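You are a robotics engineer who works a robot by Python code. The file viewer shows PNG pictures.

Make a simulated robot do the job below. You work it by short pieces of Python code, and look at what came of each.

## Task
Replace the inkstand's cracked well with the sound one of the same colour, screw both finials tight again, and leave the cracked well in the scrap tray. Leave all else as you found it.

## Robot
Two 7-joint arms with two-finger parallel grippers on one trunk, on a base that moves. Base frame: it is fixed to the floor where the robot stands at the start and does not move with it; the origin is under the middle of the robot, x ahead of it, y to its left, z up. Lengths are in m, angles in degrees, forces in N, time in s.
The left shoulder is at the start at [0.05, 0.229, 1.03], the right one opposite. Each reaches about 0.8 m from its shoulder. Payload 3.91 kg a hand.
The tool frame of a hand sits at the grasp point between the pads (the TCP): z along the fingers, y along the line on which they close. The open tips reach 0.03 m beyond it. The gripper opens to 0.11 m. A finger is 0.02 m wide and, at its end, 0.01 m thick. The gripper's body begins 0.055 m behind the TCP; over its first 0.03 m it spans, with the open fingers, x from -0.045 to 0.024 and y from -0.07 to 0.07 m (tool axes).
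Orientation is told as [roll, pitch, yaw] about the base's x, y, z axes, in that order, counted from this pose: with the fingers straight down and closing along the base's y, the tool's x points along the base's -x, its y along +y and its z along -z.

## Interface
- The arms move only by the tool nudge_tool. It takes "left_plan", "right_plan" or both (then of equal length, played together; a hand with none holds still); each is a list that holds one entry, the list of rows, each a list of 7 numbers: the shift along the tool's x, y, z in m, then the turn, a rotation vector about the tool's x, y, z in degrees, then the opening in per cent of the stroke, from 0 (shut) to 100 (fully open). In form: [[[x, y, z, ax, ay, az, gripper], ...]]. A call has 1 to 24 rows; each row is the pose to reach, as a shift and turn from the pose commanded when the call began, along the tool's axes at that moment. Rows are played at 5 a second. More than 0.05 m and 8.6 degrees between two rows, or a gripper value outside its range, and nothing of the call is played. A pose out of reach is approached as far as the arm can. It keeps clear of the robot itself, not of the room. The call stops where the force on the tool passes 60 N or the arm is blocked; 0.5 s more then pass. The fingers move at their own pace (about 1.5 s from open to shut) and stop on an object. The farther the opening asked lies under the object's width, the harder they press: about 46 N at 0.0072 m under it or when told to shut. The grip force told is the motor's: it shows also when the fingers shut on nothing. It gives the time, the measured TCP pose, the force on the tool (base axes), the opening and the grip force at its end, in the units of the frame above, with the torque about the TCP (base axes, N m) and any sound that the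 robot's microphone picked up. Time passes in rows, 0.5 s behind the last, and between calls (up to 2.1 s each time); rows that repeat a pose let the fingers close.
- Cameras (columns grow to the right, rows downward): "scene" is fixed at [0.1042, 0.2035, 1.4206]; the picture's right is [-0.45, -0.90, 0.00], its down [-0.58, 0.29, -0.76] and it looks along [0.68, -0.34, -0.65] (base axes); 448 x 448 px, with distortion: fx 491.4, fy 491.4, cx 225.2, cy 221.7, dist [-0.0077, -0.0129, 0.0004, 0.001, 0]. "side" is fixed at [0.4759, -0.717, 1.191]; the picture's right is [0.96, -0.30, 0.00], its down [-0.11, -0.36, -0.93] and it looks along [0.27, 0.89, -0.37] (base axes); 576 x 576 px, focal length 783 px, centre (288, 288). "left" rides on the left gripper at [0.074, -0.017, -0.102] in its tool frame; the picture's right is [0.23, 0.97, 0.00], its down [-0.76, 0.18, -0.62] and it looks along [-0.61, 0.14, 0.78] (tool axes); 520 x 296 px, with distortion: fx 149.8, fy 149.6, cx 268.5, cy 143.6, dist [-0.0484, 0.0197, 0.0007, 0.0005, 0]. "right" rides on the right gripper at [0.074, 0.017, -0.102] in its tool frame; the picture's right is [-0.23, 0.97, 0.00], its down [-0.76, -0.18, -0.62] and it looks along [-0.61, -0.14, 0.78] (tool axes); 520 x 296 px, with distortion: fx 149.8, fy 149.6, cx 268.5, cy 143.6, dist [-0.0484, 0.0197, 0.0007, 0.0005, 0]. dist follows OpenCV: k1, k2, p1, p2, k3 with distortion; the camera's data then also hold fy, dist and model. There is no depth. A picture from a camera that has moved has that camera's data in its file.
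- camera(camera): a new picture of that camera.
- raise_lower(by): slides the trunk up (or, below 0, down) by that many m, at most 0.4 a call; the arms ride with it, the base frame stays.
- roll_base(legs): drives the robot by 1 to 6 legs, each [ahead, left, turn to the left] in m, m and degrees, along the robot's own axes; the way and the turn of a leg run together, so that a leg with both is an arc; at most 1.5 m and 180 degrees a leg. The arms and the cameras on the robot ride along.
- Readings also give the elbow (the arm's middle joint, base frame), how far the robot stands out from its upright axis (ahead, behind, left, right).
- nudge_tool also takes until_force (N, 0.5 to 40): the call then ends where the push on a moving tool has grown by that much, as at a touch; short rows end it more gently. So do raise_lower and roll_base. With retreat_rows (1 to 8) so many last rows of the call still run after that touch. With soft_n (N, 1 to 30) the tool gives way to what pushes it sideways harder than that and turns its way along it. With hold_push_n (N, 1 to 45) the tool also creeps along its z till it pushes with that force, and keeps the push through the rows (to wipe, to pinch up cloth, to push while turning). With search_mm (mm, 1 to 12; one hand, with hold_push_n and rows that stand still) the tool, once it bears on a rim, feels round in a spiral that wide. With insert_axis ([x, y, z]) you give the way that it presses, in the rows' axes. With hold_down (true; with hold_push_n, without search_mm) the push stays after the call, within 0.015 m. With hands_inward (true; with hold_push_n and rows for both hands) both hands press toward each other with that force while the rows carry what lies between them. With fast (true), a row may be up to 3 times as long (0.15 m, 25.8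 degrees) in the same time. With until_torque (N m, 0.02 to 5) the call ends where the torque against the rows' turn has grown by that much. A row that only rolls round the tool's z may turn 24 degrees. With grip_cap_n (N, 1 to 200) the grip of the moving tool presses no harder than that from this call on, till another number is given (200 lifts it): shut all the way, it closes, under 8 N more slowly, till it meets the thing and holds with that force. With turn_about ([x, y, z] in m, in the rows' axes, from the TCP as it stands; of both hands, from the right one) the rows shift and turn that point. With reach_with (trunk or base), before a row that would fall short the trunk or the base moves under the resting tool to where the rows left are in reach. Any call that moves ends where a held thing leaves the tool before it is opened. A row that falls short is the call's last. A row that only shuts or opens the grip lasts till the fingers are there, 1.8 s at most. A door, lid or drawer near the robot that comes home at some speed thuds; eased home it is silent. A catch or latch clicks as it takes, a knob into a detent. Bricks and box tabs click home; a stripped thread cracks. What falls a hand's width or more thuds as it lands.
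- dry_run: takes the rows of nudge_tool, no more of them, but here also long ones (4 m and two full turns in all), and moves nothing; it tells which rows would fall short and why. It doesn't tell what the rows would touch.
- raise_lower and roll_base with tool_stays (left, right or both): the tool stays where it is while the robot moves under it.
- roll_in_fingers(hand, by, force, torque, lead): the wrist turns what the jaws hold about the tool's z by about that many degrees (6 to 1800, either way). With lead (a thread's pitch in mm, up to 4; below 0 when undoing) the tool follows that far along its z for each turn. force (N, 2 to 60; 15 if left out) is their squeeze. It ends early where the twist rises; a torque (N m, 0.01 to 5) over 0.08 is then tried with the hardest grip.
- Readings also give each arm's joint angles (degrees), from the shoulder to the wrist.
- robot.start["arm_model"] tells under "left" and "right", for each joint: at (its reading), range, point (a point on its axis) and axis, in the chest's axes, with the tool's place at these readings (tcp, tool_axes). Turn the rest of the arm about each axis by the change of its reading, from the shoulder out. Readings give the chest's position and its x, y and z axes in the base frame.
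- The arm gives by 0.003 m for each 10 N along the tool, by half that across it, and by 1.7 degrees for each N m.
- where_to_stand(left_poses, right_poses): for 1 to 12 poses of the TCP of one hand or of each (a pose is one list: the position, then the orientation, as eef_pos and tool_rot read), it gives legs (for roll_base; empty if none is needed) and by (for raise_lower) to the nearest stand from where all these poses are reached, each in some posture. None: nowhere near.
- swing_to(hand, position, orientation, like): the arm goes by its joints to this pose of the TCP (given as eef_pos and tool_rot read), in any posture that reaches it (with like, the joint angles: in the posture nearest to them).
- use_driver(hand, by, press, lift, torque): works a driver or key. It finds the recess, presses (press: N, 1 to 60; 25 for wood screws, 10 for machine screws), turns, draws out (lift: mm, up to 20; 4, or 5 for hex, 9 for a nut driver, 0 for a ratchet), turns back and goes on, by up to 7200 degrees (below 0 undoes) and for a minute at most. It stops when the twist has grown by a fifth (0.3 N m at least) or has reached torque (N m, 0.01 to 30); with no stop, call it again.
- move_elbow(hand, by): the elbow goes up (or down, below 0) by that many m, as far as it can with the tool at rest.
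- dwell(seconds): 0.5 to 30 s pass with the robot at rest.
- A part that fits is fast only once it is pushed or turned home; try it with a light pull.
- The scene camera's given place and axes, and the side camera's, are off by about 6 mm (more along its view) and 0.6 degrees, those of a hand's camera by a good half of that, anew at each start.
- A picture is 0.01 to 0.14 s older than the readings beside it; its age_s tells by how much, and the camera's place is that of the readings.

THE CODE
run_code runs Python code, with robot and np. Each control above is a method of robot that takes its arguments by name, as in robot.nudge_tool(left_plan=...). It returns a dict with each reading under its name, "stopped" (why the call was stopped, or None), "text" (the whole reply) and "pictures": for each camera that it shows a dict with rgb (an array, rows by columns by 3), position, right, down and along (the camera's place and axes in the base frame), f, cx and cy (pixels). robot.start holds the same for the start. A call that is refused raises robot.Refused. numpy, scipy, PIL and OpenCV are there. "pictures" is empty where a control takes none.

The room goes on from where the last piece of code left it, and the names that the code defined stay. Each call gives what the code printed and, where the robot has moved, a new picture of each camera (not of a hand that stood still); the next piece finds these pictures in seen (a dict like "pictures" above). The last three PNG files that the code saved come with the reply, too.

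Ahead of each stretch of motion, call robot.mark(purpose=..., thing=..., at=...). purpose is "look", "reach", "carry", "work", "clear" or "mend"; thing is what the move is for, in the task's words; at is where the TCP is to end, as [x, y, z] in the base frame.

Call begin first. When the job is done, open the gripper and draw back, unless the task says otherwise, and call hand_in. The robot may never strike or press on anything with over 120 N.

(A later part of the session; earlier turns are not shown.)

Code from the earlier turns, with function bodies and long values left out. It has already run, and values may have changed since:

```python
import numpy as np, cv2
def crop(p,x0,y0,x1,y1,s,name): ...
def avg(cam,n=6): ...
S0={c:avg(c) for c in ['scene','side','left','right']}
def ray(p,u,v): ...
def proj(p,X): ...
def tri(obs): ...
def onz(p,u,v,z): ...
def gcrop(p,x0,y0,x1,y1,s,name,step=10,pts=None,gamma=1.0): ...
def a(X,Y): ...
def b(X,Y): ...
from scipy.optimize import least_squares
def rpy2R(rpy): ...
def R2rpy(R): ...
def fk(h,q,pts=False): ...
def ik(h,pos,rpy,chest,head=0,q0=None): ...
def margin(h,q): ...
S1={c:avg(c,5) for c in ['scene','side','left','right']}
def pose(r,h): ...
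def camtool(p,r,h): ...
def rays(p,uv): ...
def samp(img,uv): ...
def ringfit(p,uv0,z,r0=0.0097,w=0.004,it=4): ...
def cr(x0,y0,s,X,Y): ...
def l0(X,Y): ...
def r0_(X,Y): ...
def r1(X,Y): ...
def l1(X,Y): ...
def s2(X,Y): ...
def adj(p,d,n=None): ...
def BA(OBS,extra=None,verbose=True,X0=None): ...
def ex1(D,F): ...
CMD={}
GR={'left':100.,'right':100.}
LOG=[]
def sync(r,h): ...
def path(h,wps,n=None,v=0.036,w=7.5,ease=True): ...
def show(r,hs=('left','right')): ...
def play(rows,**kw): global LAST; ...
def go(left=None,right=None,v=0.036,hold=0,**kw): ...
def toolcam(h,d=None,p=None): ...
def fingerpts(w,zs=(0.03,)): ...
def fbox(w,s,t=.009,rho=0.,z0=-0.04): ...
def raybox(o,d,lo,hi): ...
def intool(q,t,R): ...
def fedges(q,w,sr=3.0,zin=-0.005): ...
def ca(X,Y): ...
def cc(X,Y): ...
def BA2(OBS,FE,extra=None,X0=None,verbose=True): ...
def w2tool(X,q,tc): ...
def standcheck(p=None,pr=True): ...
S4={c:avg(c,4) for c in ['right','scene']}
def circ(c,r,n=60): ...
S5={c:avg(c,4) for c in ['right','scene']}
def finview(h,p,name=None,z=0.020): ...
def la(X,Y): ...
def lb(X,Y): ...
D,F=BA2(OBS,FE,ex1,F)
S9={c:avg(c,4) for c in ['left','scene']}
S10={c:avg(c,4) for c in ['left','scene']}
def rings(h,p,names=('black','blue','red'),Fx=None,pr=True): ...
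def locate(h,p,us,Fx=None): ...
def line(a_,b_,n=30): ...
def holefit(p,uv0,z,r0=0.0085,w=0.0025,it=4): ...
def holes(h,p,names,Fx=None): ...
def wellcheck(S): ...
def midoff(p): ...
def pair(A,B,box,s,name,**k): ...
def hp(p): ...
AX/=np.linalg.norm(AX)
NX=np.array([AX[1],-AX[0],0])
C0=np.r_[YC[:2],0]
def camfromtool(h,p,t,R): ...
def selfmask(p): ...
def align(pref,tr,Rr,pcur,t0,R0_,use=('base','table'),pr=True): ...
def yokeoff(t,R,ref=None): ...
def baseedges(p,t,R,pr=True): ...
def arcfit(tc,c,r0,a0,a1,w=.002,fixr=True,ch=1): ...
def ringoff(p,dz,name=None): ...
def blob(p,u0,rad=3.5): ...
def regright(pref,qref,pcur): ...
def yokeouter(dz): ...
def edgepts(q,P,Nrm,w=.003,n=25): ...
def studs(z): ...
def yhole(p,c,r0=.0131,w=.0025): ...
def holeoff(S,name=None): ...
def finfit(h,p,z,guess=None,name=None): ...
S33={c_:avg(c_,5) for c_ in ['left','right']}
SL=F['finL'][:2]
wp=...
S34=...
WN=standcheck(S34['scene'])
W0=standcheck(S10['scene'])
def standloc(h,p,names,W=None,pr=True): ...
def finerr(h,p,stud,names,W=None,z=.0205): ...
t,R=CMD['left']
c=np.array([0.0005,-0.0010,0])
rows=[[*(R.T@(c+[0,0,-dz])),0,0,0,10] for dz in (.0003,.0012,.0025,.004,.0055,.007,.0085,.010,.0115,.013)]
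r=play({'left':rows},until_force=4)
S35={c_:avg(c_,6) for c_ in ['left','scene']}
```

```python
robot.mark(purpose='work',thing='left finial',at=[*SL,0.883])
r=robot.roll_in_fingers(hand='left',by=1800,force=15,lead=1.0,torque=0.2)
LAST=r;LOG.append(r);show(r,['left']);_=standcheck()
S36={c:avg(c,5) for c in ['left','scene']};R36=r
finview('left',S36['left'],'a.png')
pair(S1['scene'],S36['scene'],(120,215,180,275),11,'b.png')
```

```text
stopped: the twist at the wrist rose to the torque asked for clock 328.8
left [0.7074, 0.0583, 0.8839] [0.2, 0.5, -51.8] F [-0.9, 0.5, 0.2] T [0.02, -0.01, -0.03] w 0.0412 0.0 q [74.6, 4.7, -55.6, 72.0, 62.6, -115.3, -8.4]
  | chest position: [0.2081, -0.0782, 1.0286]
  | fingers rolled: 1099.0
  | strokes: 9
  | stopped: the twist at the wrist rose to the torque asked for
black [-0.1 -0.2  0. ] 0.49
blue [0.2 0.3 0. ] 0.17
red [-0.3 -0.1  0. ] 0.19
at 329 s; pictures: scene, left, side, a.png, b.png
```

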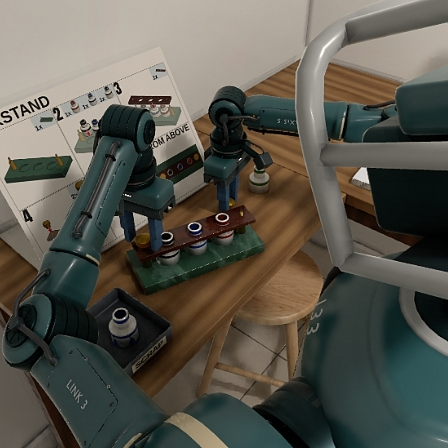

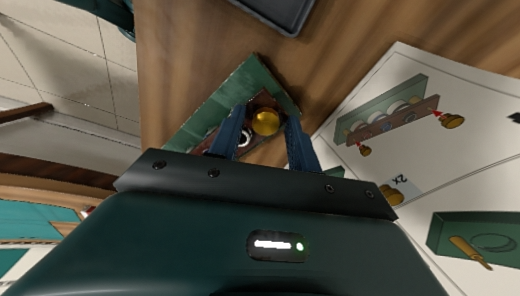

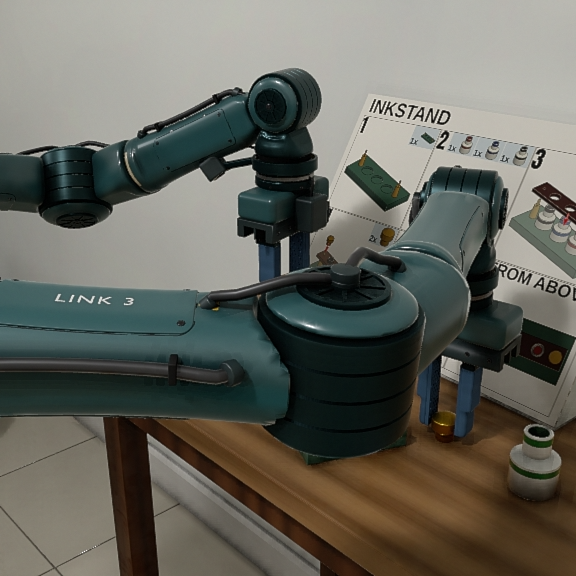

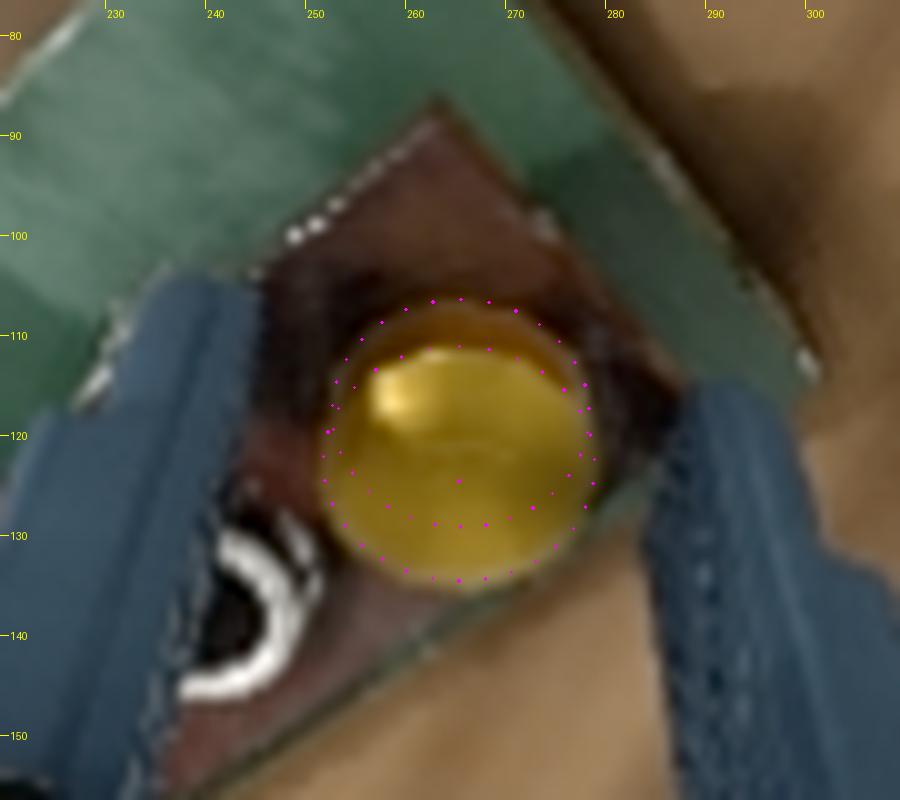

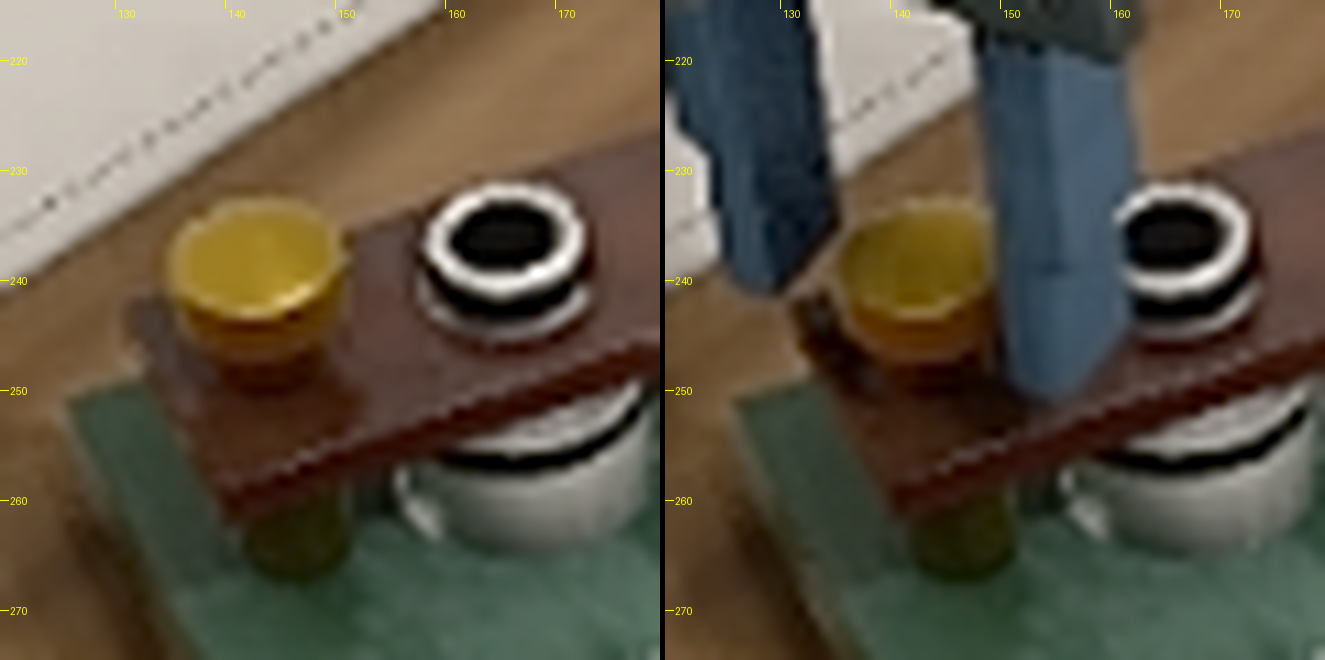

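```python
sync(R36,'left');GR['left']=37.5;sync(R36,'right')
t,R=CMD['left'];tr,Rr=CMD['right'];SR=F['finR'][:2]
wl=[(t+[0,0,.03],None,40),([0.68,0.12,0.935],-50,45),([0.58,0.28,0.95],-45,50)]
wr=[(tr+[0,0,.03],None,None),([0.792,-0.149,0.895],37,None),([0.75,-0.141,0.911],40,None),([SR[0]+.003,SR[1]-.001,0.907],42,None),([*SR,0.897],42,None)]
rl=path('left',wl,n=11);rr=path('right',wr,n=11)
d=robot.dry_run(left_plan=[[list(map(float,x)) for x in rl]],right_plan=[[list(map(float,x)) for x in rr]]);print(d['text'])
if 'every row is in reach' in d['text']:
    robot.mark(purpose='carry',thing='right finial',at=[*SR,0.897])
    r=play({'left':rl,'right':rr})
    S37={c_:avg(c_,6) for c_ in ['right','scene']};R37=r;WN=standcheck(S37['scene'])
    for S in (S4,S5): finerr('right',S['right'],'finR',['blue'])
    e=finerr('right',S37['right'],'finR',['blue'],WN)
    pair(S5['right'],S37['right'],(230,40,400,170),4.2,'a.png')
    pair(S5['scene'],S37['scene'],(210,175,270,235),11,'b.png')
```

```text
every row is in reach
dev left [ 0.4 -2.2  0. ]
dev right [-3.5 -0.4  1.4]
stopped: None clock 331.5
left [0.5804, 0.2778, 0.95] [0.1, 0.0, -44.9] F [0.4, -0.6, 0.5] T [-0.02, 0.03, 0.01] w 0.0544 0.0 q [96.6, 54.6, -78.1, 103.0, 97.8, -105.8, -8.1]
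right [0.7086, -0.1318, 0.8984] [0.1, -0.1, 42.2] F [0.5, -0.3, -1.1] T [0.02, 0.01, -0.02] w 0.0258 22.3 q [90.3, 38.7, -79.7, 96.7, -88.5, 100.2, -150.9]
  | left joints allow a turn about the tool's z of: [160.0, -180.0]
  | right joints allow a turn about the tool's z of: [320.0, -20.0]
  | chest position: [0.2081, -0.0782, 1.028]
black [-0.1 -0.3  0. ] 0.16
blue [0.2 0.3 0. ] 0.17
red [-0.3 -0.   0. ] 0.2
tool [ 0.7125 -0.1321  0.8871] [ 0.53 -0.16 42.64] {1: (1, 0.69), 2: (8, 0.59)}
right finial [0.0007 0.0003 0.0205] r 0.0125 sd 0.44
   finial foot minus stud (mm), height over yoke [-0.43 -0.6   3.63]
tool [ 0.7119 -0.1318  0.8926] [ 0.55 -0.16 42.74] {1: (1, 0.12), 2: (9, 0.54)}
right finial [0.0012 0.0004 0.0205] r 0.0124 sd 0.44
   finial foot minus stud (mm), height over yoke [-1.53 -0.63  9.11]
tool [ 0.7091 -0.1327  0.8971] [ 2.000e-02 -7.000e-02  4.216e+01] {2: (9, 0.42)}
right finial [0.0014 0.0003 0.0205] r 0.0124 sd 0.47
   finial foot minus stud (mm), height over yoke [-4.24 -1.99 13.62]
at 332 s; pictures: scene, right, left, side, a.png, b.png
```

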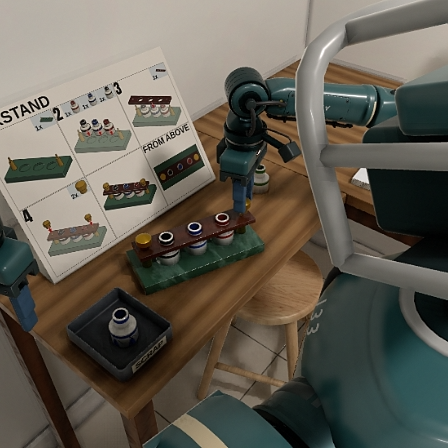

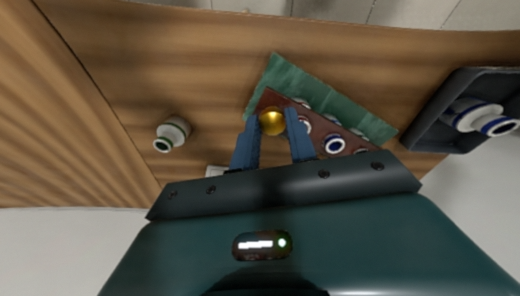

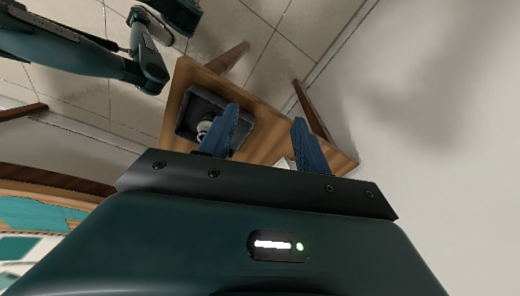

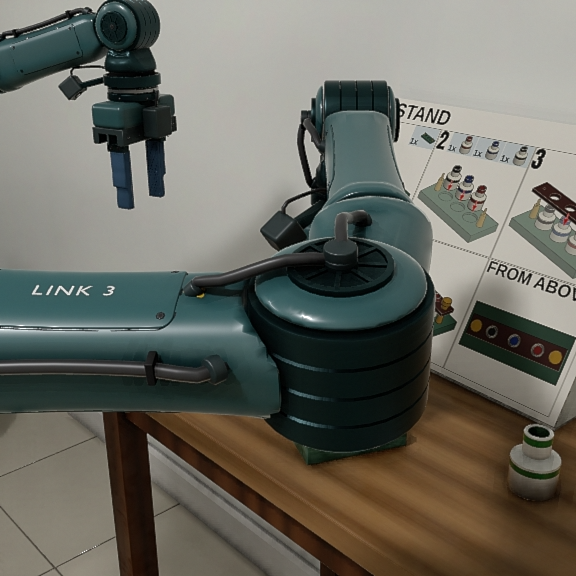

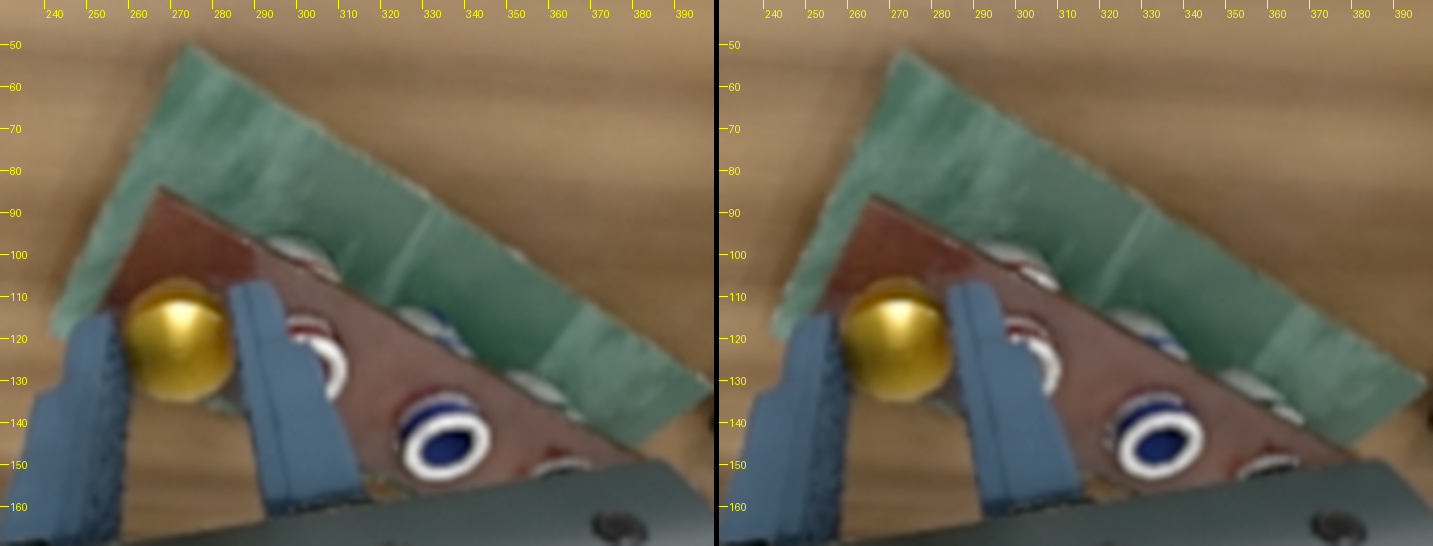

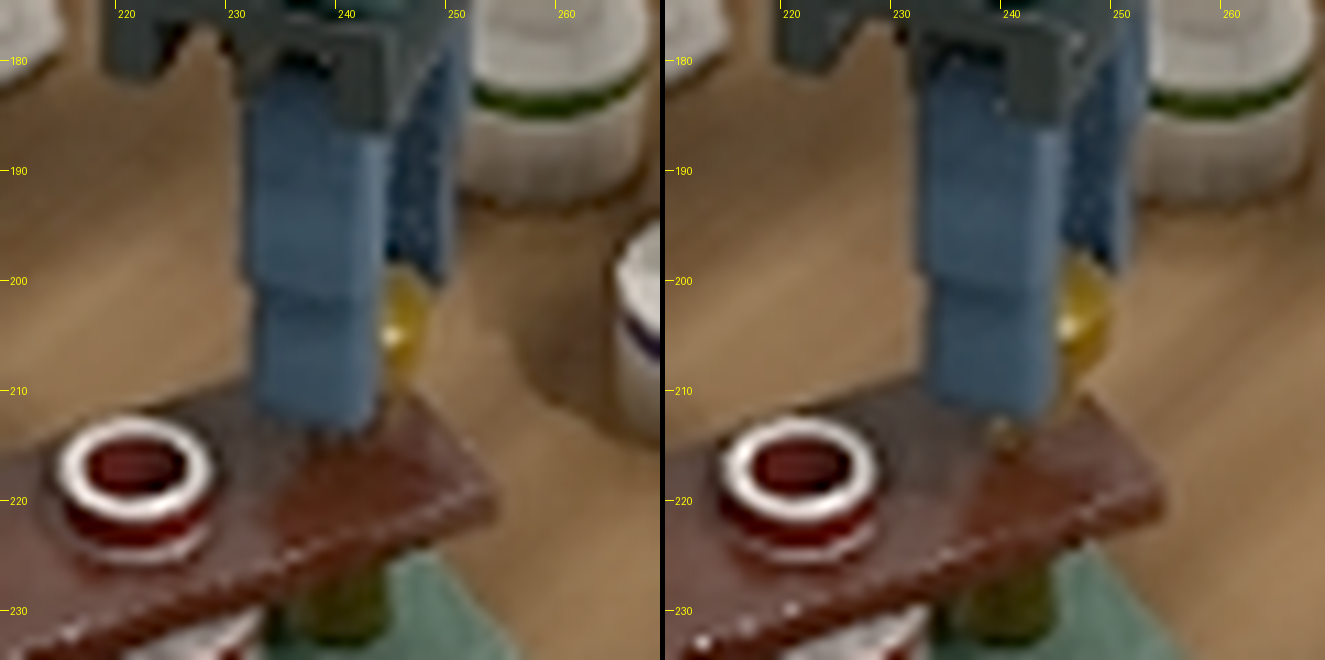

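```python
t,R=CMD['right'];c=np.array([0.0028,0.0013,0])
rows=[[*(R.T@(c*k+[0,0,-dz])),0,0,0,10] for k,dz in ((.8,.001),(1,.0025))]
r=play({'right':rows},until_force=4)
S38={c_:avg(c_,6) for c_ in ['right','scene']};R38=r
for S in (S4,S5): finerr('right',S['right'],'finR',['blue','spG'][:1])
e=finerr('right',S38['right'],'finR',['blue'],WN)
W0['spG']=WN['spG']=F['spG']
for S in (S4,S5): finerr('right',S['right'],'finR',['blue','spG'])
e2=finerr('right',S38['right'],'finR',['blue','spG'],WN)
pair(S5['right'],S38['right'],(230,40,400,170),4.2,'a.png')
```

```text
dev right [-1.4 -1.8 -1.5]
stopped: None clock 332.2
right [0.7135, -0.1319, 0.893] [0.2, 0.0, 42.2] F [-0.2, 0.2, -1.3] T [0.02, 0.03, -0.02] w 0.0258 21.9 q [90.0, 38.3, -79.9, 95.7, -88.8, 99.9, -151.5]
  | right joints allow a turn about the tool's z of: [320.0, -20.0]
  | chest position: [0.2081, -0.0782, 1.028]
tool [ 0.7125 -0.1321  0.8871] [ 0.53 -0.16 42.64] {1: (1, 0.69), 2: (8, 0.59)}
right finial [0.0007 0.0003 0.0205] r 0.0125 sd 0.44
   finial foot minus stud (mm), height over yoke [-0.43 -0.6   3.63]
tool [ 0.7119 -0.1318  0.8926] [ 0.55 -0.16 42.74] {1: (1, 0.12), 2: (9, 0.54)}
right finial [0.0012 0.0004 0.0205] r 0.0124 sd 0.44
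   finial foot minus stud (mm), height over yoke [-1.53 -0.63  9.11]
tool [ 0.7126 -0.1314  0.894 ] [1.200e-01 3.000e-02 4.212e+01] {2: (9, 0.4)}
right finial [0.0015 0.0003 0.0205] r 0.0124 sd 0.46
   finial foot minus stud (mm), height over yoke [-0.82 -0.73 10.54]
tool [ 0.7128 -0.1315  0.8865] [ 0.56 -0.16 42.64] {1: (1, 1.14), 2: (8, 0.53)}
right finial [0.0007 0.0003 0.0205] r 0.0125 sd 0.44
   finial foot minus stud (mm), height over yoke [-0.2  -0.03  3.02]
tool [ 0.7118 -0.1319  0.8926] [ 0.57 -0.16 42.72] {1: (1, 0.06), 2: (9, 0.56)}
right finial [0.0012 0.0004 0.0205] r 0.0124 sd 0.44
   finial foot minus stud (mm), height over yoke [-1.61 -0.66  9.08]
tool [ 0.7127 -0.1312  0.8937] [1.500e-01 3.000e-02 4.209e+01] {2: (9, 0.41)}
right finial [0.0015 0.0003 0.0205] r 0.0124 sd 0.46
   finial foot minus stud (mm), height over yoke [-0.79 -0.47 10.17]
at 332 s; pictures: scene, right, side, a.png
```

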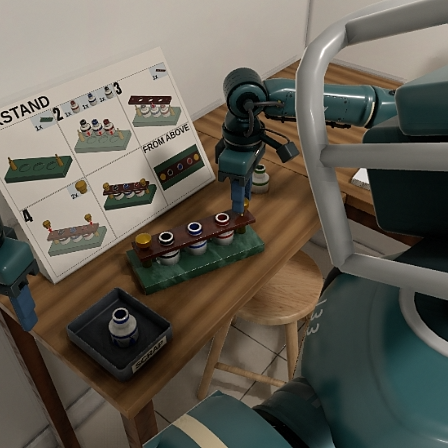

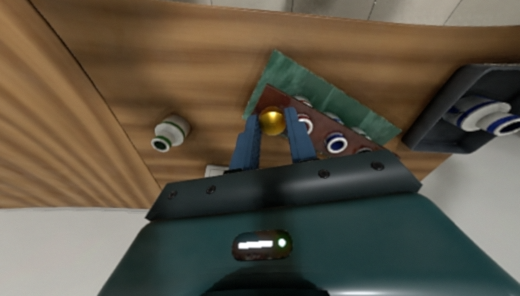

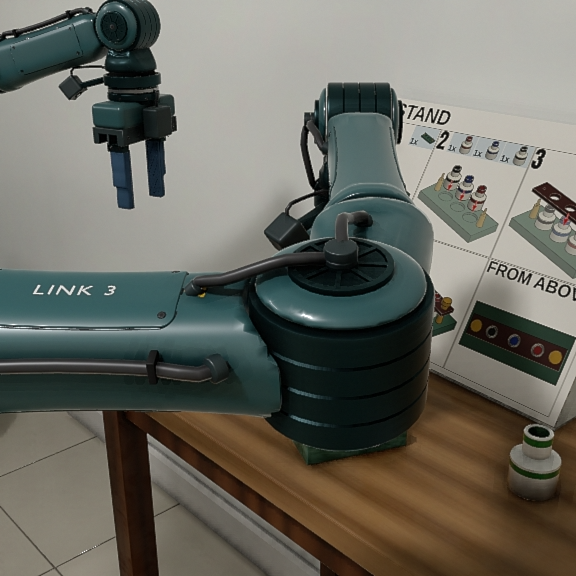

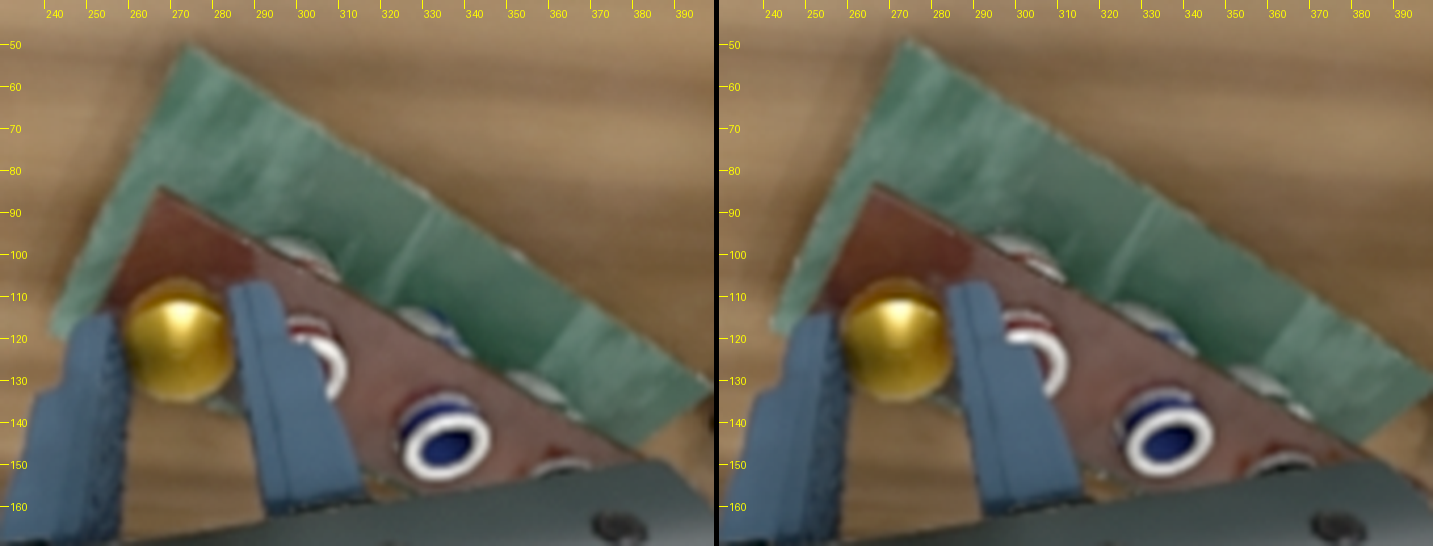

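```python
t,R=CMD['right']
robot.mark(purpose='carry',thing='right finial',at=[*SR,0.886])
rows=[[*(R.T@np.array([0,0,-dz])),0,0,0,10] for dz in (.001,.0025,.004,.0055,.007,.0085,.010,.0115,.013)]
r=play({'right':rows},until_force=4)
S39={c_:avg(c_,6) for c_ in ['right','scene']};R39=r
e=finerr('right',S39['right'],'finR',['blue','spG'],WN)
pair(S4['right'],S39['right'],(230,40,400,170),4.2,'a.png')
```

```text
resync right [-0.7 -1.6  7.4]
stopped: stopped in row 6 (right hand): the force on the tool changed by as much as was asked; the commanded pose now lies on the row's line, as far along as the tool got clock 333.9
right [0.7142, -0.1317, 0.8889] [-0.1, 0.3, 42.1] F [-1.5, -2.6, 0.1] T [0.01, 0.03, 0.01] w 0.0258 21.9 q [89.5, 38.1, -80.3, 95.5, -89.3, 99.6, -151.6]
  | right joints allow a turn about the tool's z of: [320.0, -20.0]
  | chest position: [0.2079, -0.0784, 1.028]
  | stopped in row 6 (right hand): the force on the tool changed by as much as was asked; the commanded pose now lies on the row's line, as far along as the tool got
tool [ 0.7132 -0.131   0.8877] [-1.000e-02  2.600e-01  4.207e+01] {2: (8, 0.55)}
right finial [0.0016 0.0002 0.0205] r 0.0124 sd 0.58
   finial foot minus stud (mm), height over yoke [-0.36 -0.64  4.19]
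at 334 s; pictures: scene, right, side, a.png
```

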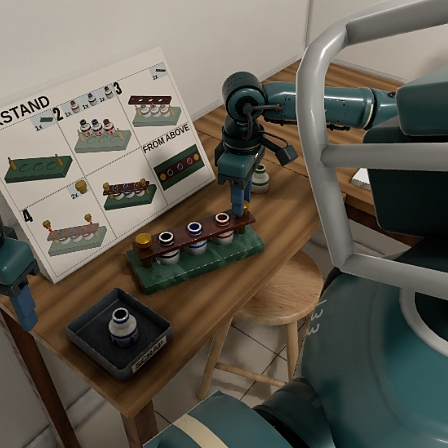

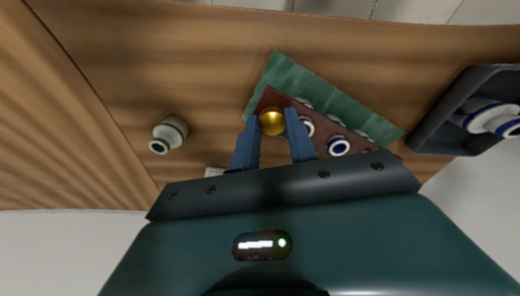

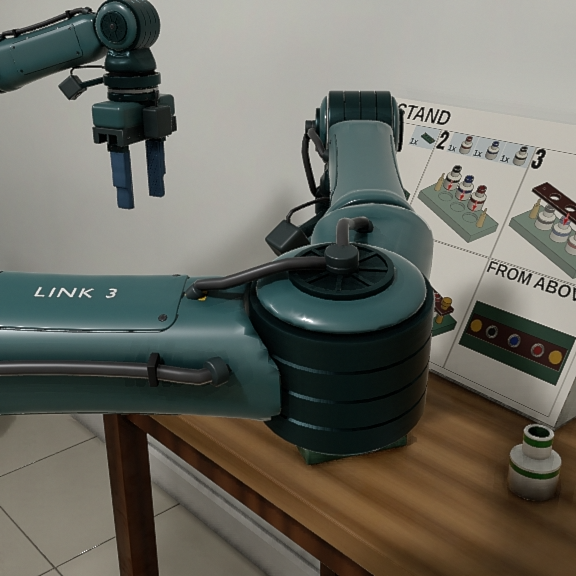

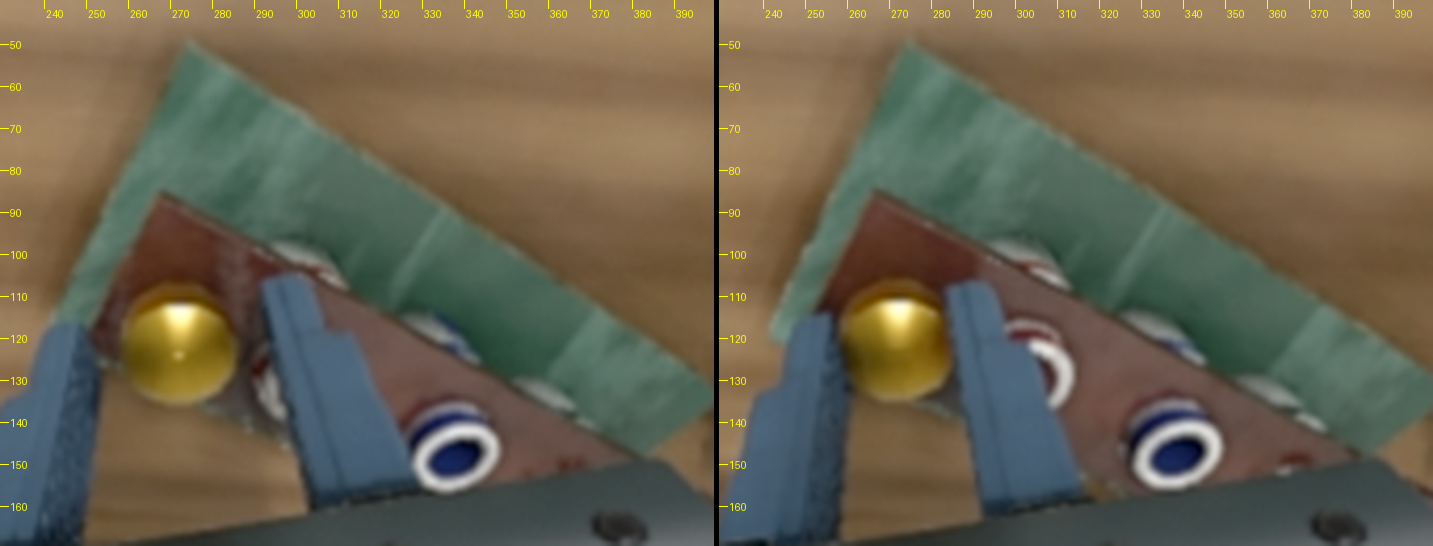

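```python
robot.mark(purpose='work',thing='right finial',at=[*SR,0.885])
r=robot.roll_in_fingers(hand='right',by=1800,force=15,lead=1.0,torque=0.2)
LAST=r;LOG.append(r);show(r,['right']);_=standcheck()
S40={c:avg(c,5) for c in ['right','scene']};R40=r
finview('right',S40['right'],'a.png')
pair(S1['scene'],S40['scene'],(210,175,270,235),11,'b.png')
```

```text
stopped: the twist at the wrist rose to the torque asked for clock 399.9
right [0.7143, -0.1308, 0.8847] [-0.1, 0.6, -108.6] F [0.1, 0.1, -0.4] T [-0.01, -0.01, -0.03] w 0.0406 0.0 q [81.7, 37.3, -70.3, 96.3, -95.0, 104.6, -1.1]
  | chest position: [0.2081, -0.0782, 1.028]
  | fingers rolled: 1099.0
  | strokes: 8
  | stopped: the twist at the wrist rose to the torque asked for
black [ 0.  -0.2  0. ] 0.15
blue [0.4 0.3 0. ] 0.19
red [0.1 0.  0. ] 0.18
at 400 s; pictures: scene, right, side, a.png, b.png
```

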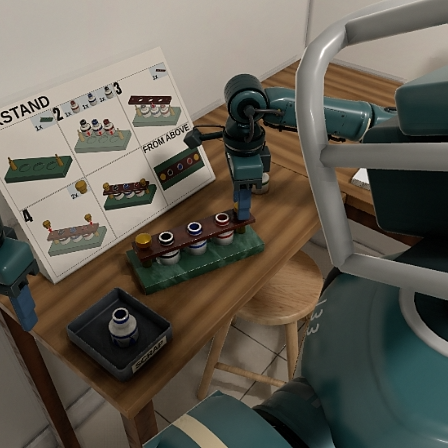

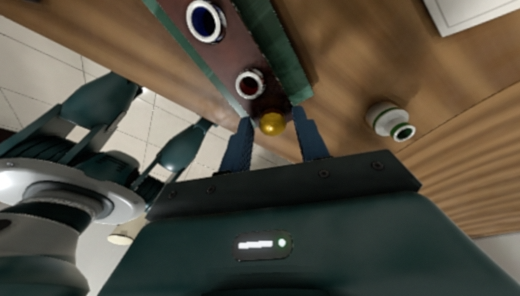

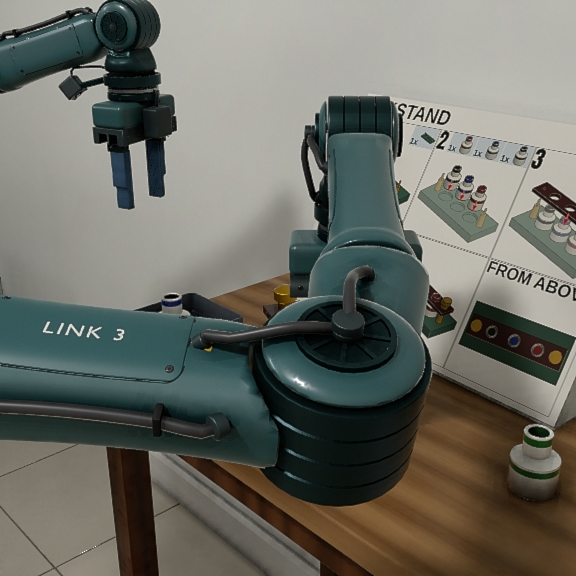

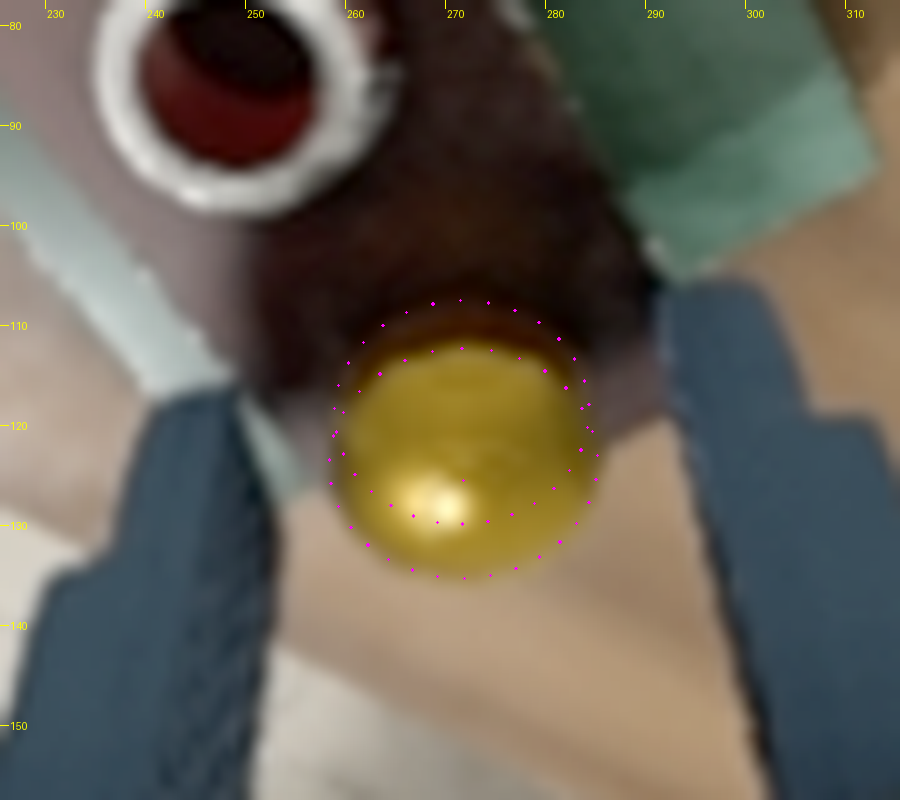

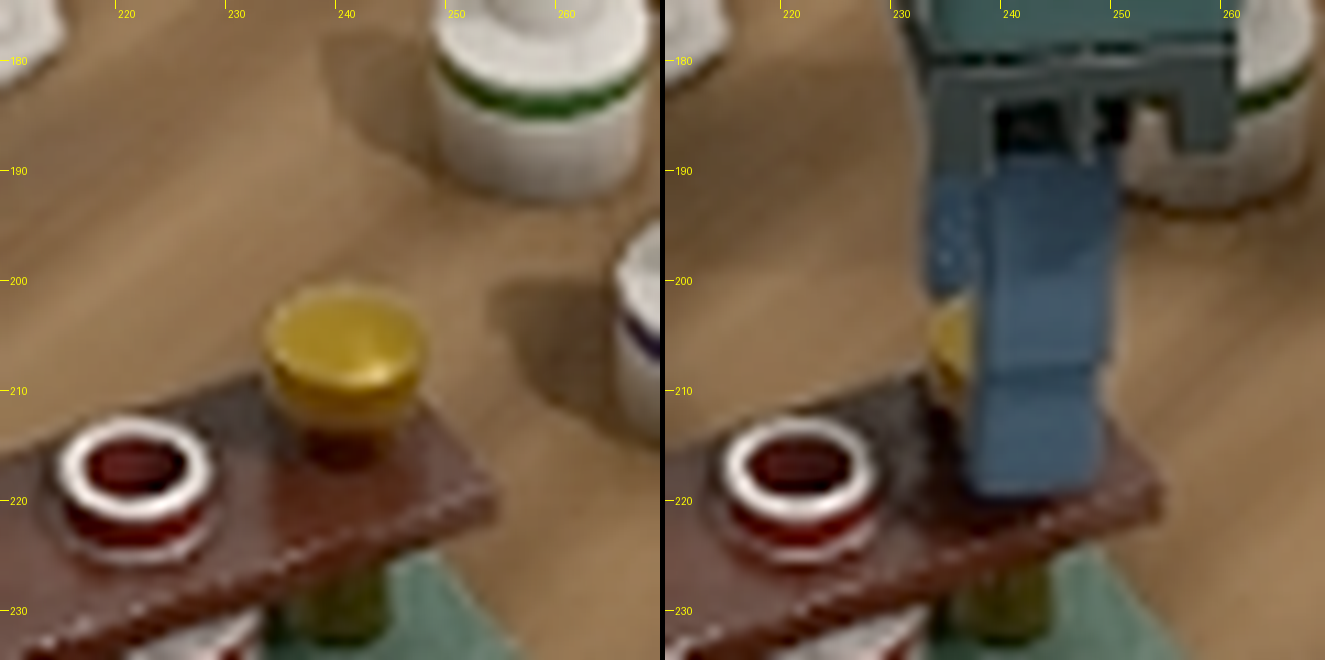

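```python
sync(R40,'right');GR['right']=37.
t,R=CMD['right'];tg=[0.56,-0.22,0.95]
wr=[(t+[0,0,.03],None,40),([0.68,-0.15,0.94],-100,45),(tg,-80,50)]
rr=path('right',wr,v=.03);d=robot.dry_run(right_plan=[[list(map(float,x)) for x in rr]]);print(d['text'])
if 'every row is in reach' in d['text']:
    robot.mark(purpose='clear',thing='inkstand',at=tg)
    r=play({'right':rr})
    S41={c:avg(c,6) for c in ['scene','side']};_=standcheck(S41['scene'])
    pair(S1['scene'],S41['scene'],(55,150,305,385),3,'a.png')
    pair(S0['side'],S41['side'],(230,270,420,475),4,'b.png')
```

```text
every row is in reach
dev right [-2.8 -1.6 -0.3]
stopped: None clock 402.1
right [0.5572, -0.2216, 0.9497] [0.2, 0.1, -79.8] F [0.1, -0.4, 0.3] T [-0.04, -0.02, 0.03] w 0.0547 0.1 q [96.6, 61.7, -72.0, 133.3, -71.1, 104.7, -12.5]
  | right joints allow a turn about the tool's z of: [190.0, -160.0]
  | chest position: [0.2072, -0.0773, 1.031]
black [ 0.  -0.2  0. ] 0.16
blue [0.5 0.4 0. ] 0.23
red [0.1 0.  0. ] 0.17
at 402 s; pictures: scene, right, side, a.png, b.png
```

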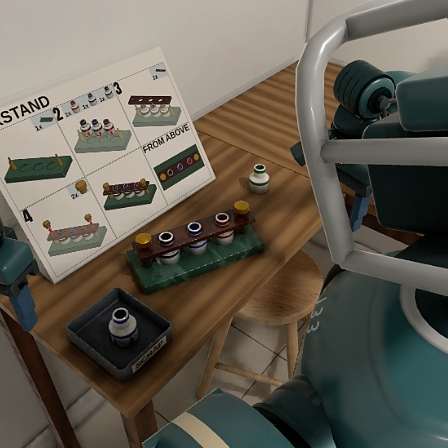

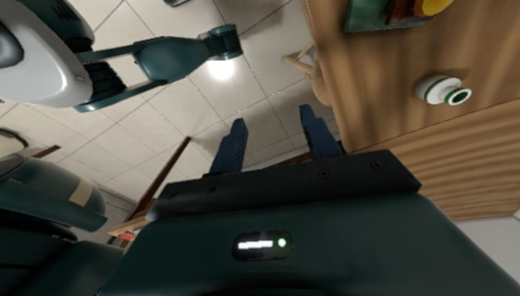

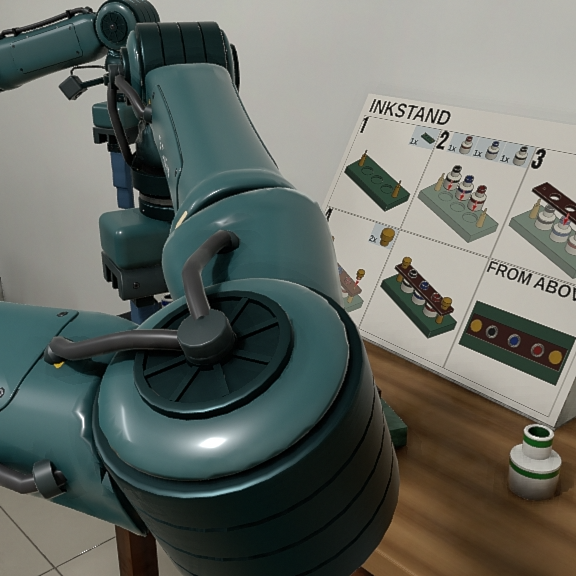

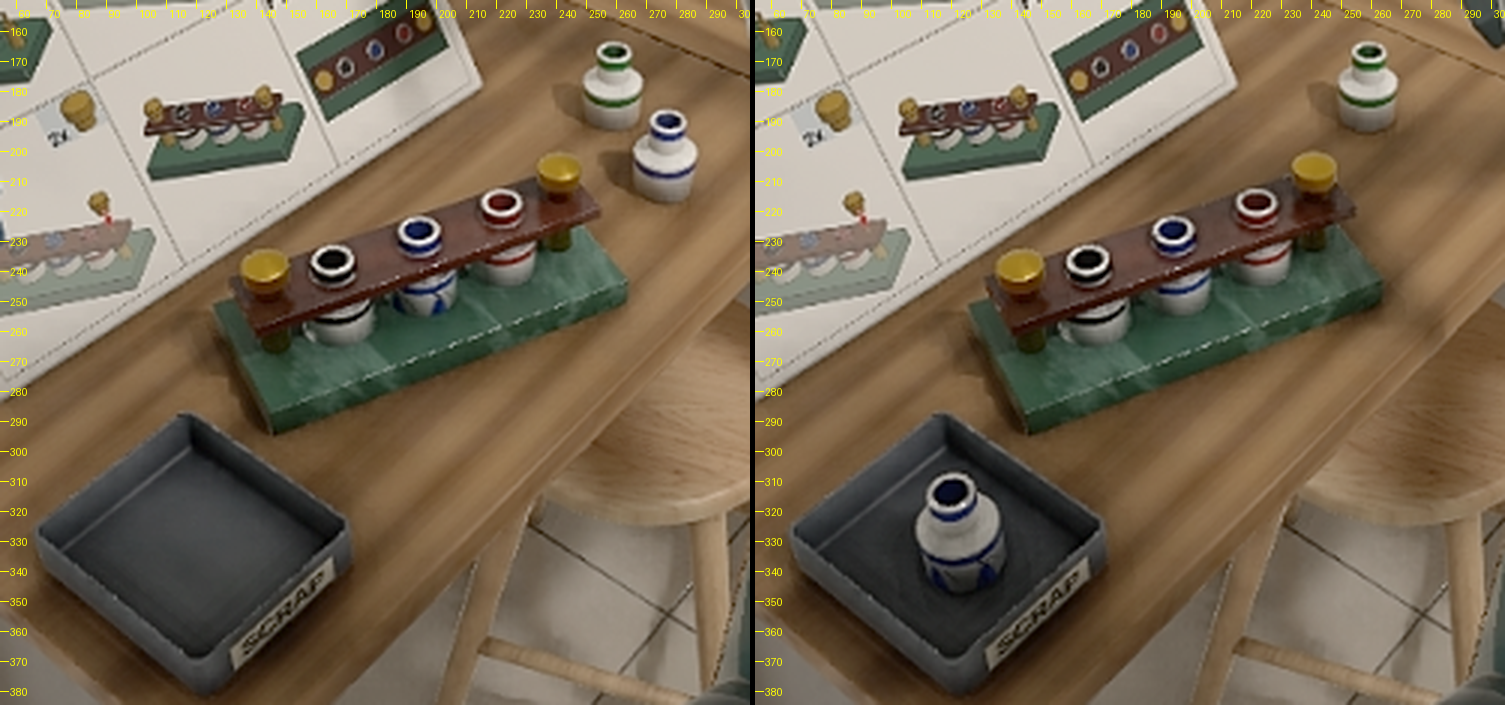

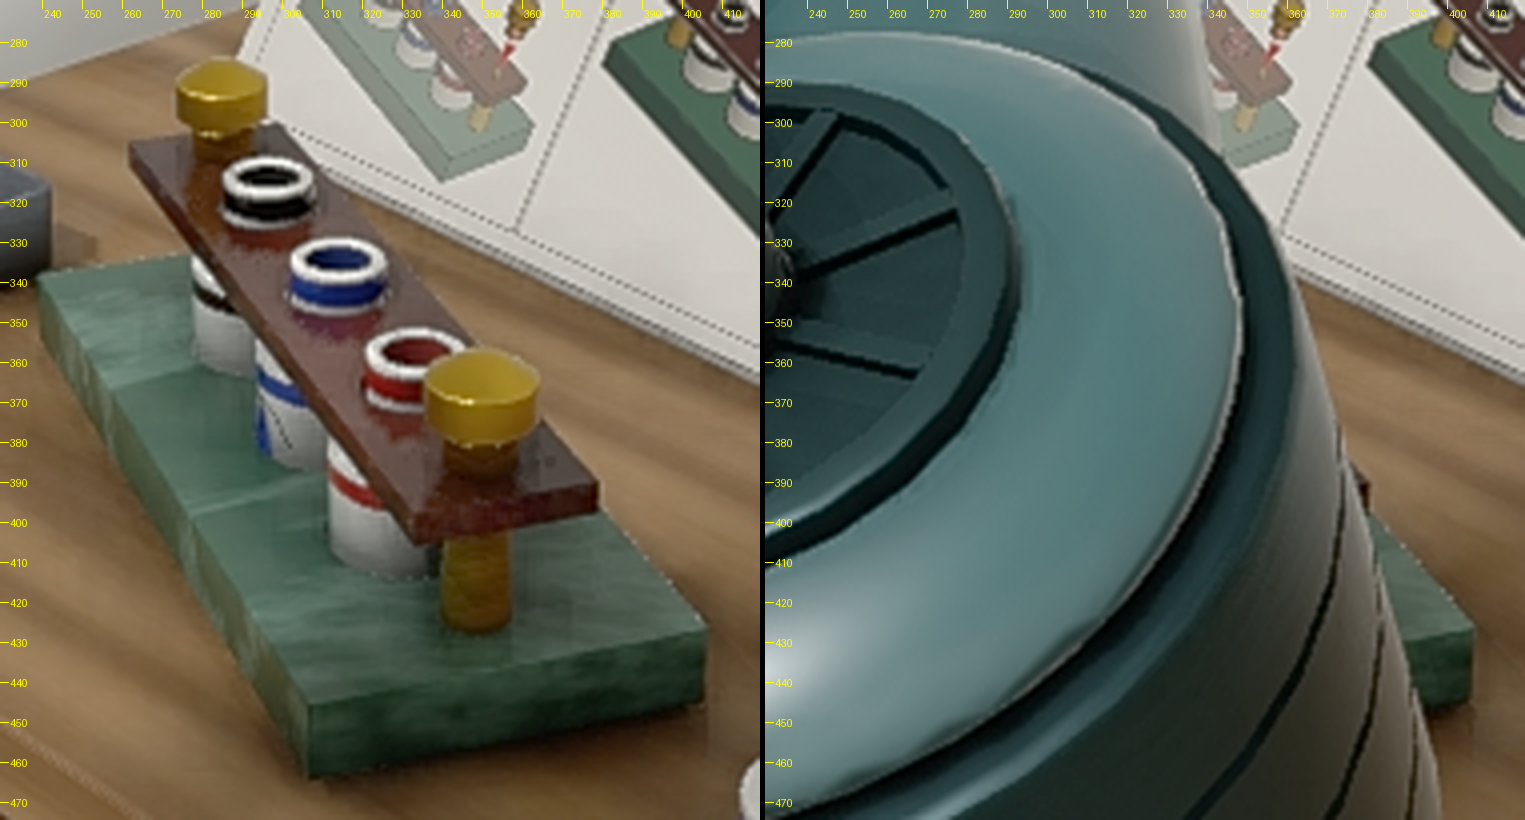

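```python
def ycent(p,k):
    u=proj(adj(p,D['scene']),F[k])[0].round().astype(int);im=p['rgb'][u[1]-7:u[1]+8,u[0]-10:u[0]+11].astype(float)
    w=np.clip((im[...,1]-im[...,2])/(im.sum(2)+20)-.2,0,.08);yy,xx=np.mgrid[:15,:21];return np.array([(w*xx).sum(),(w*yy).sum()])/w.sum()
for k in('finL','finR'): print(k,'shift px (1 mm of height = 0.44 px)',(ycent(S41['scene'],k)-ycent(S1['scene'],k)).round(2))
pair(S1['scene'],S41['scene'],(125,192,260,268),5.6,'a.png')
```

```text
finL shift px (1 mm of height = 0.44 px) [-0.01  0.04]
finR shift px (1 mm of height = 0.44 px) [-0.01  0.08]
at 402 s; pictures: a.png
```

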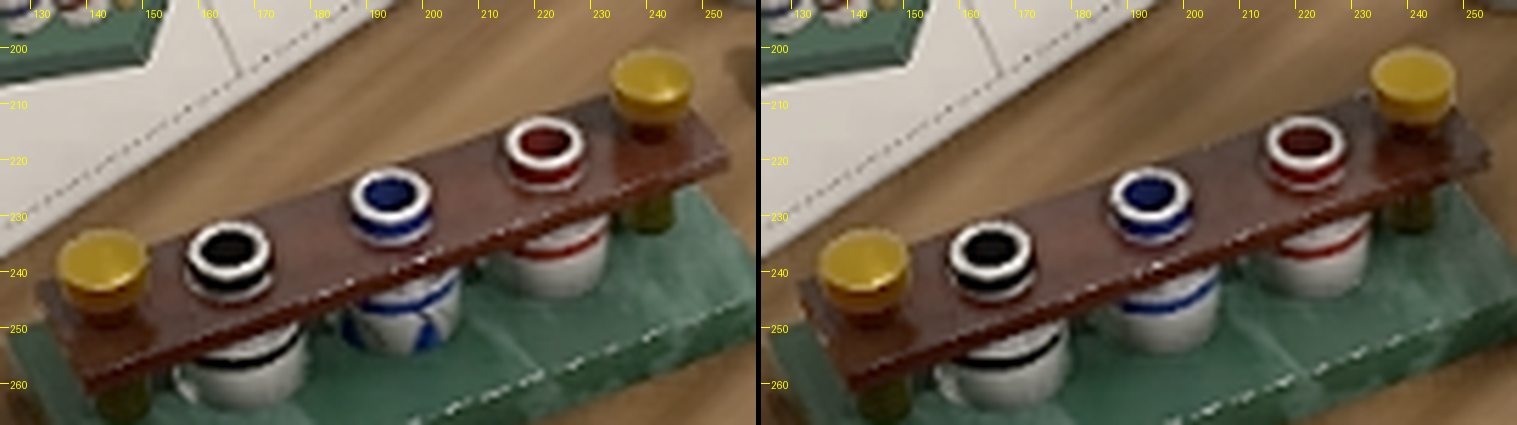

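Request:
hand_in()

```text
Handed in.
```

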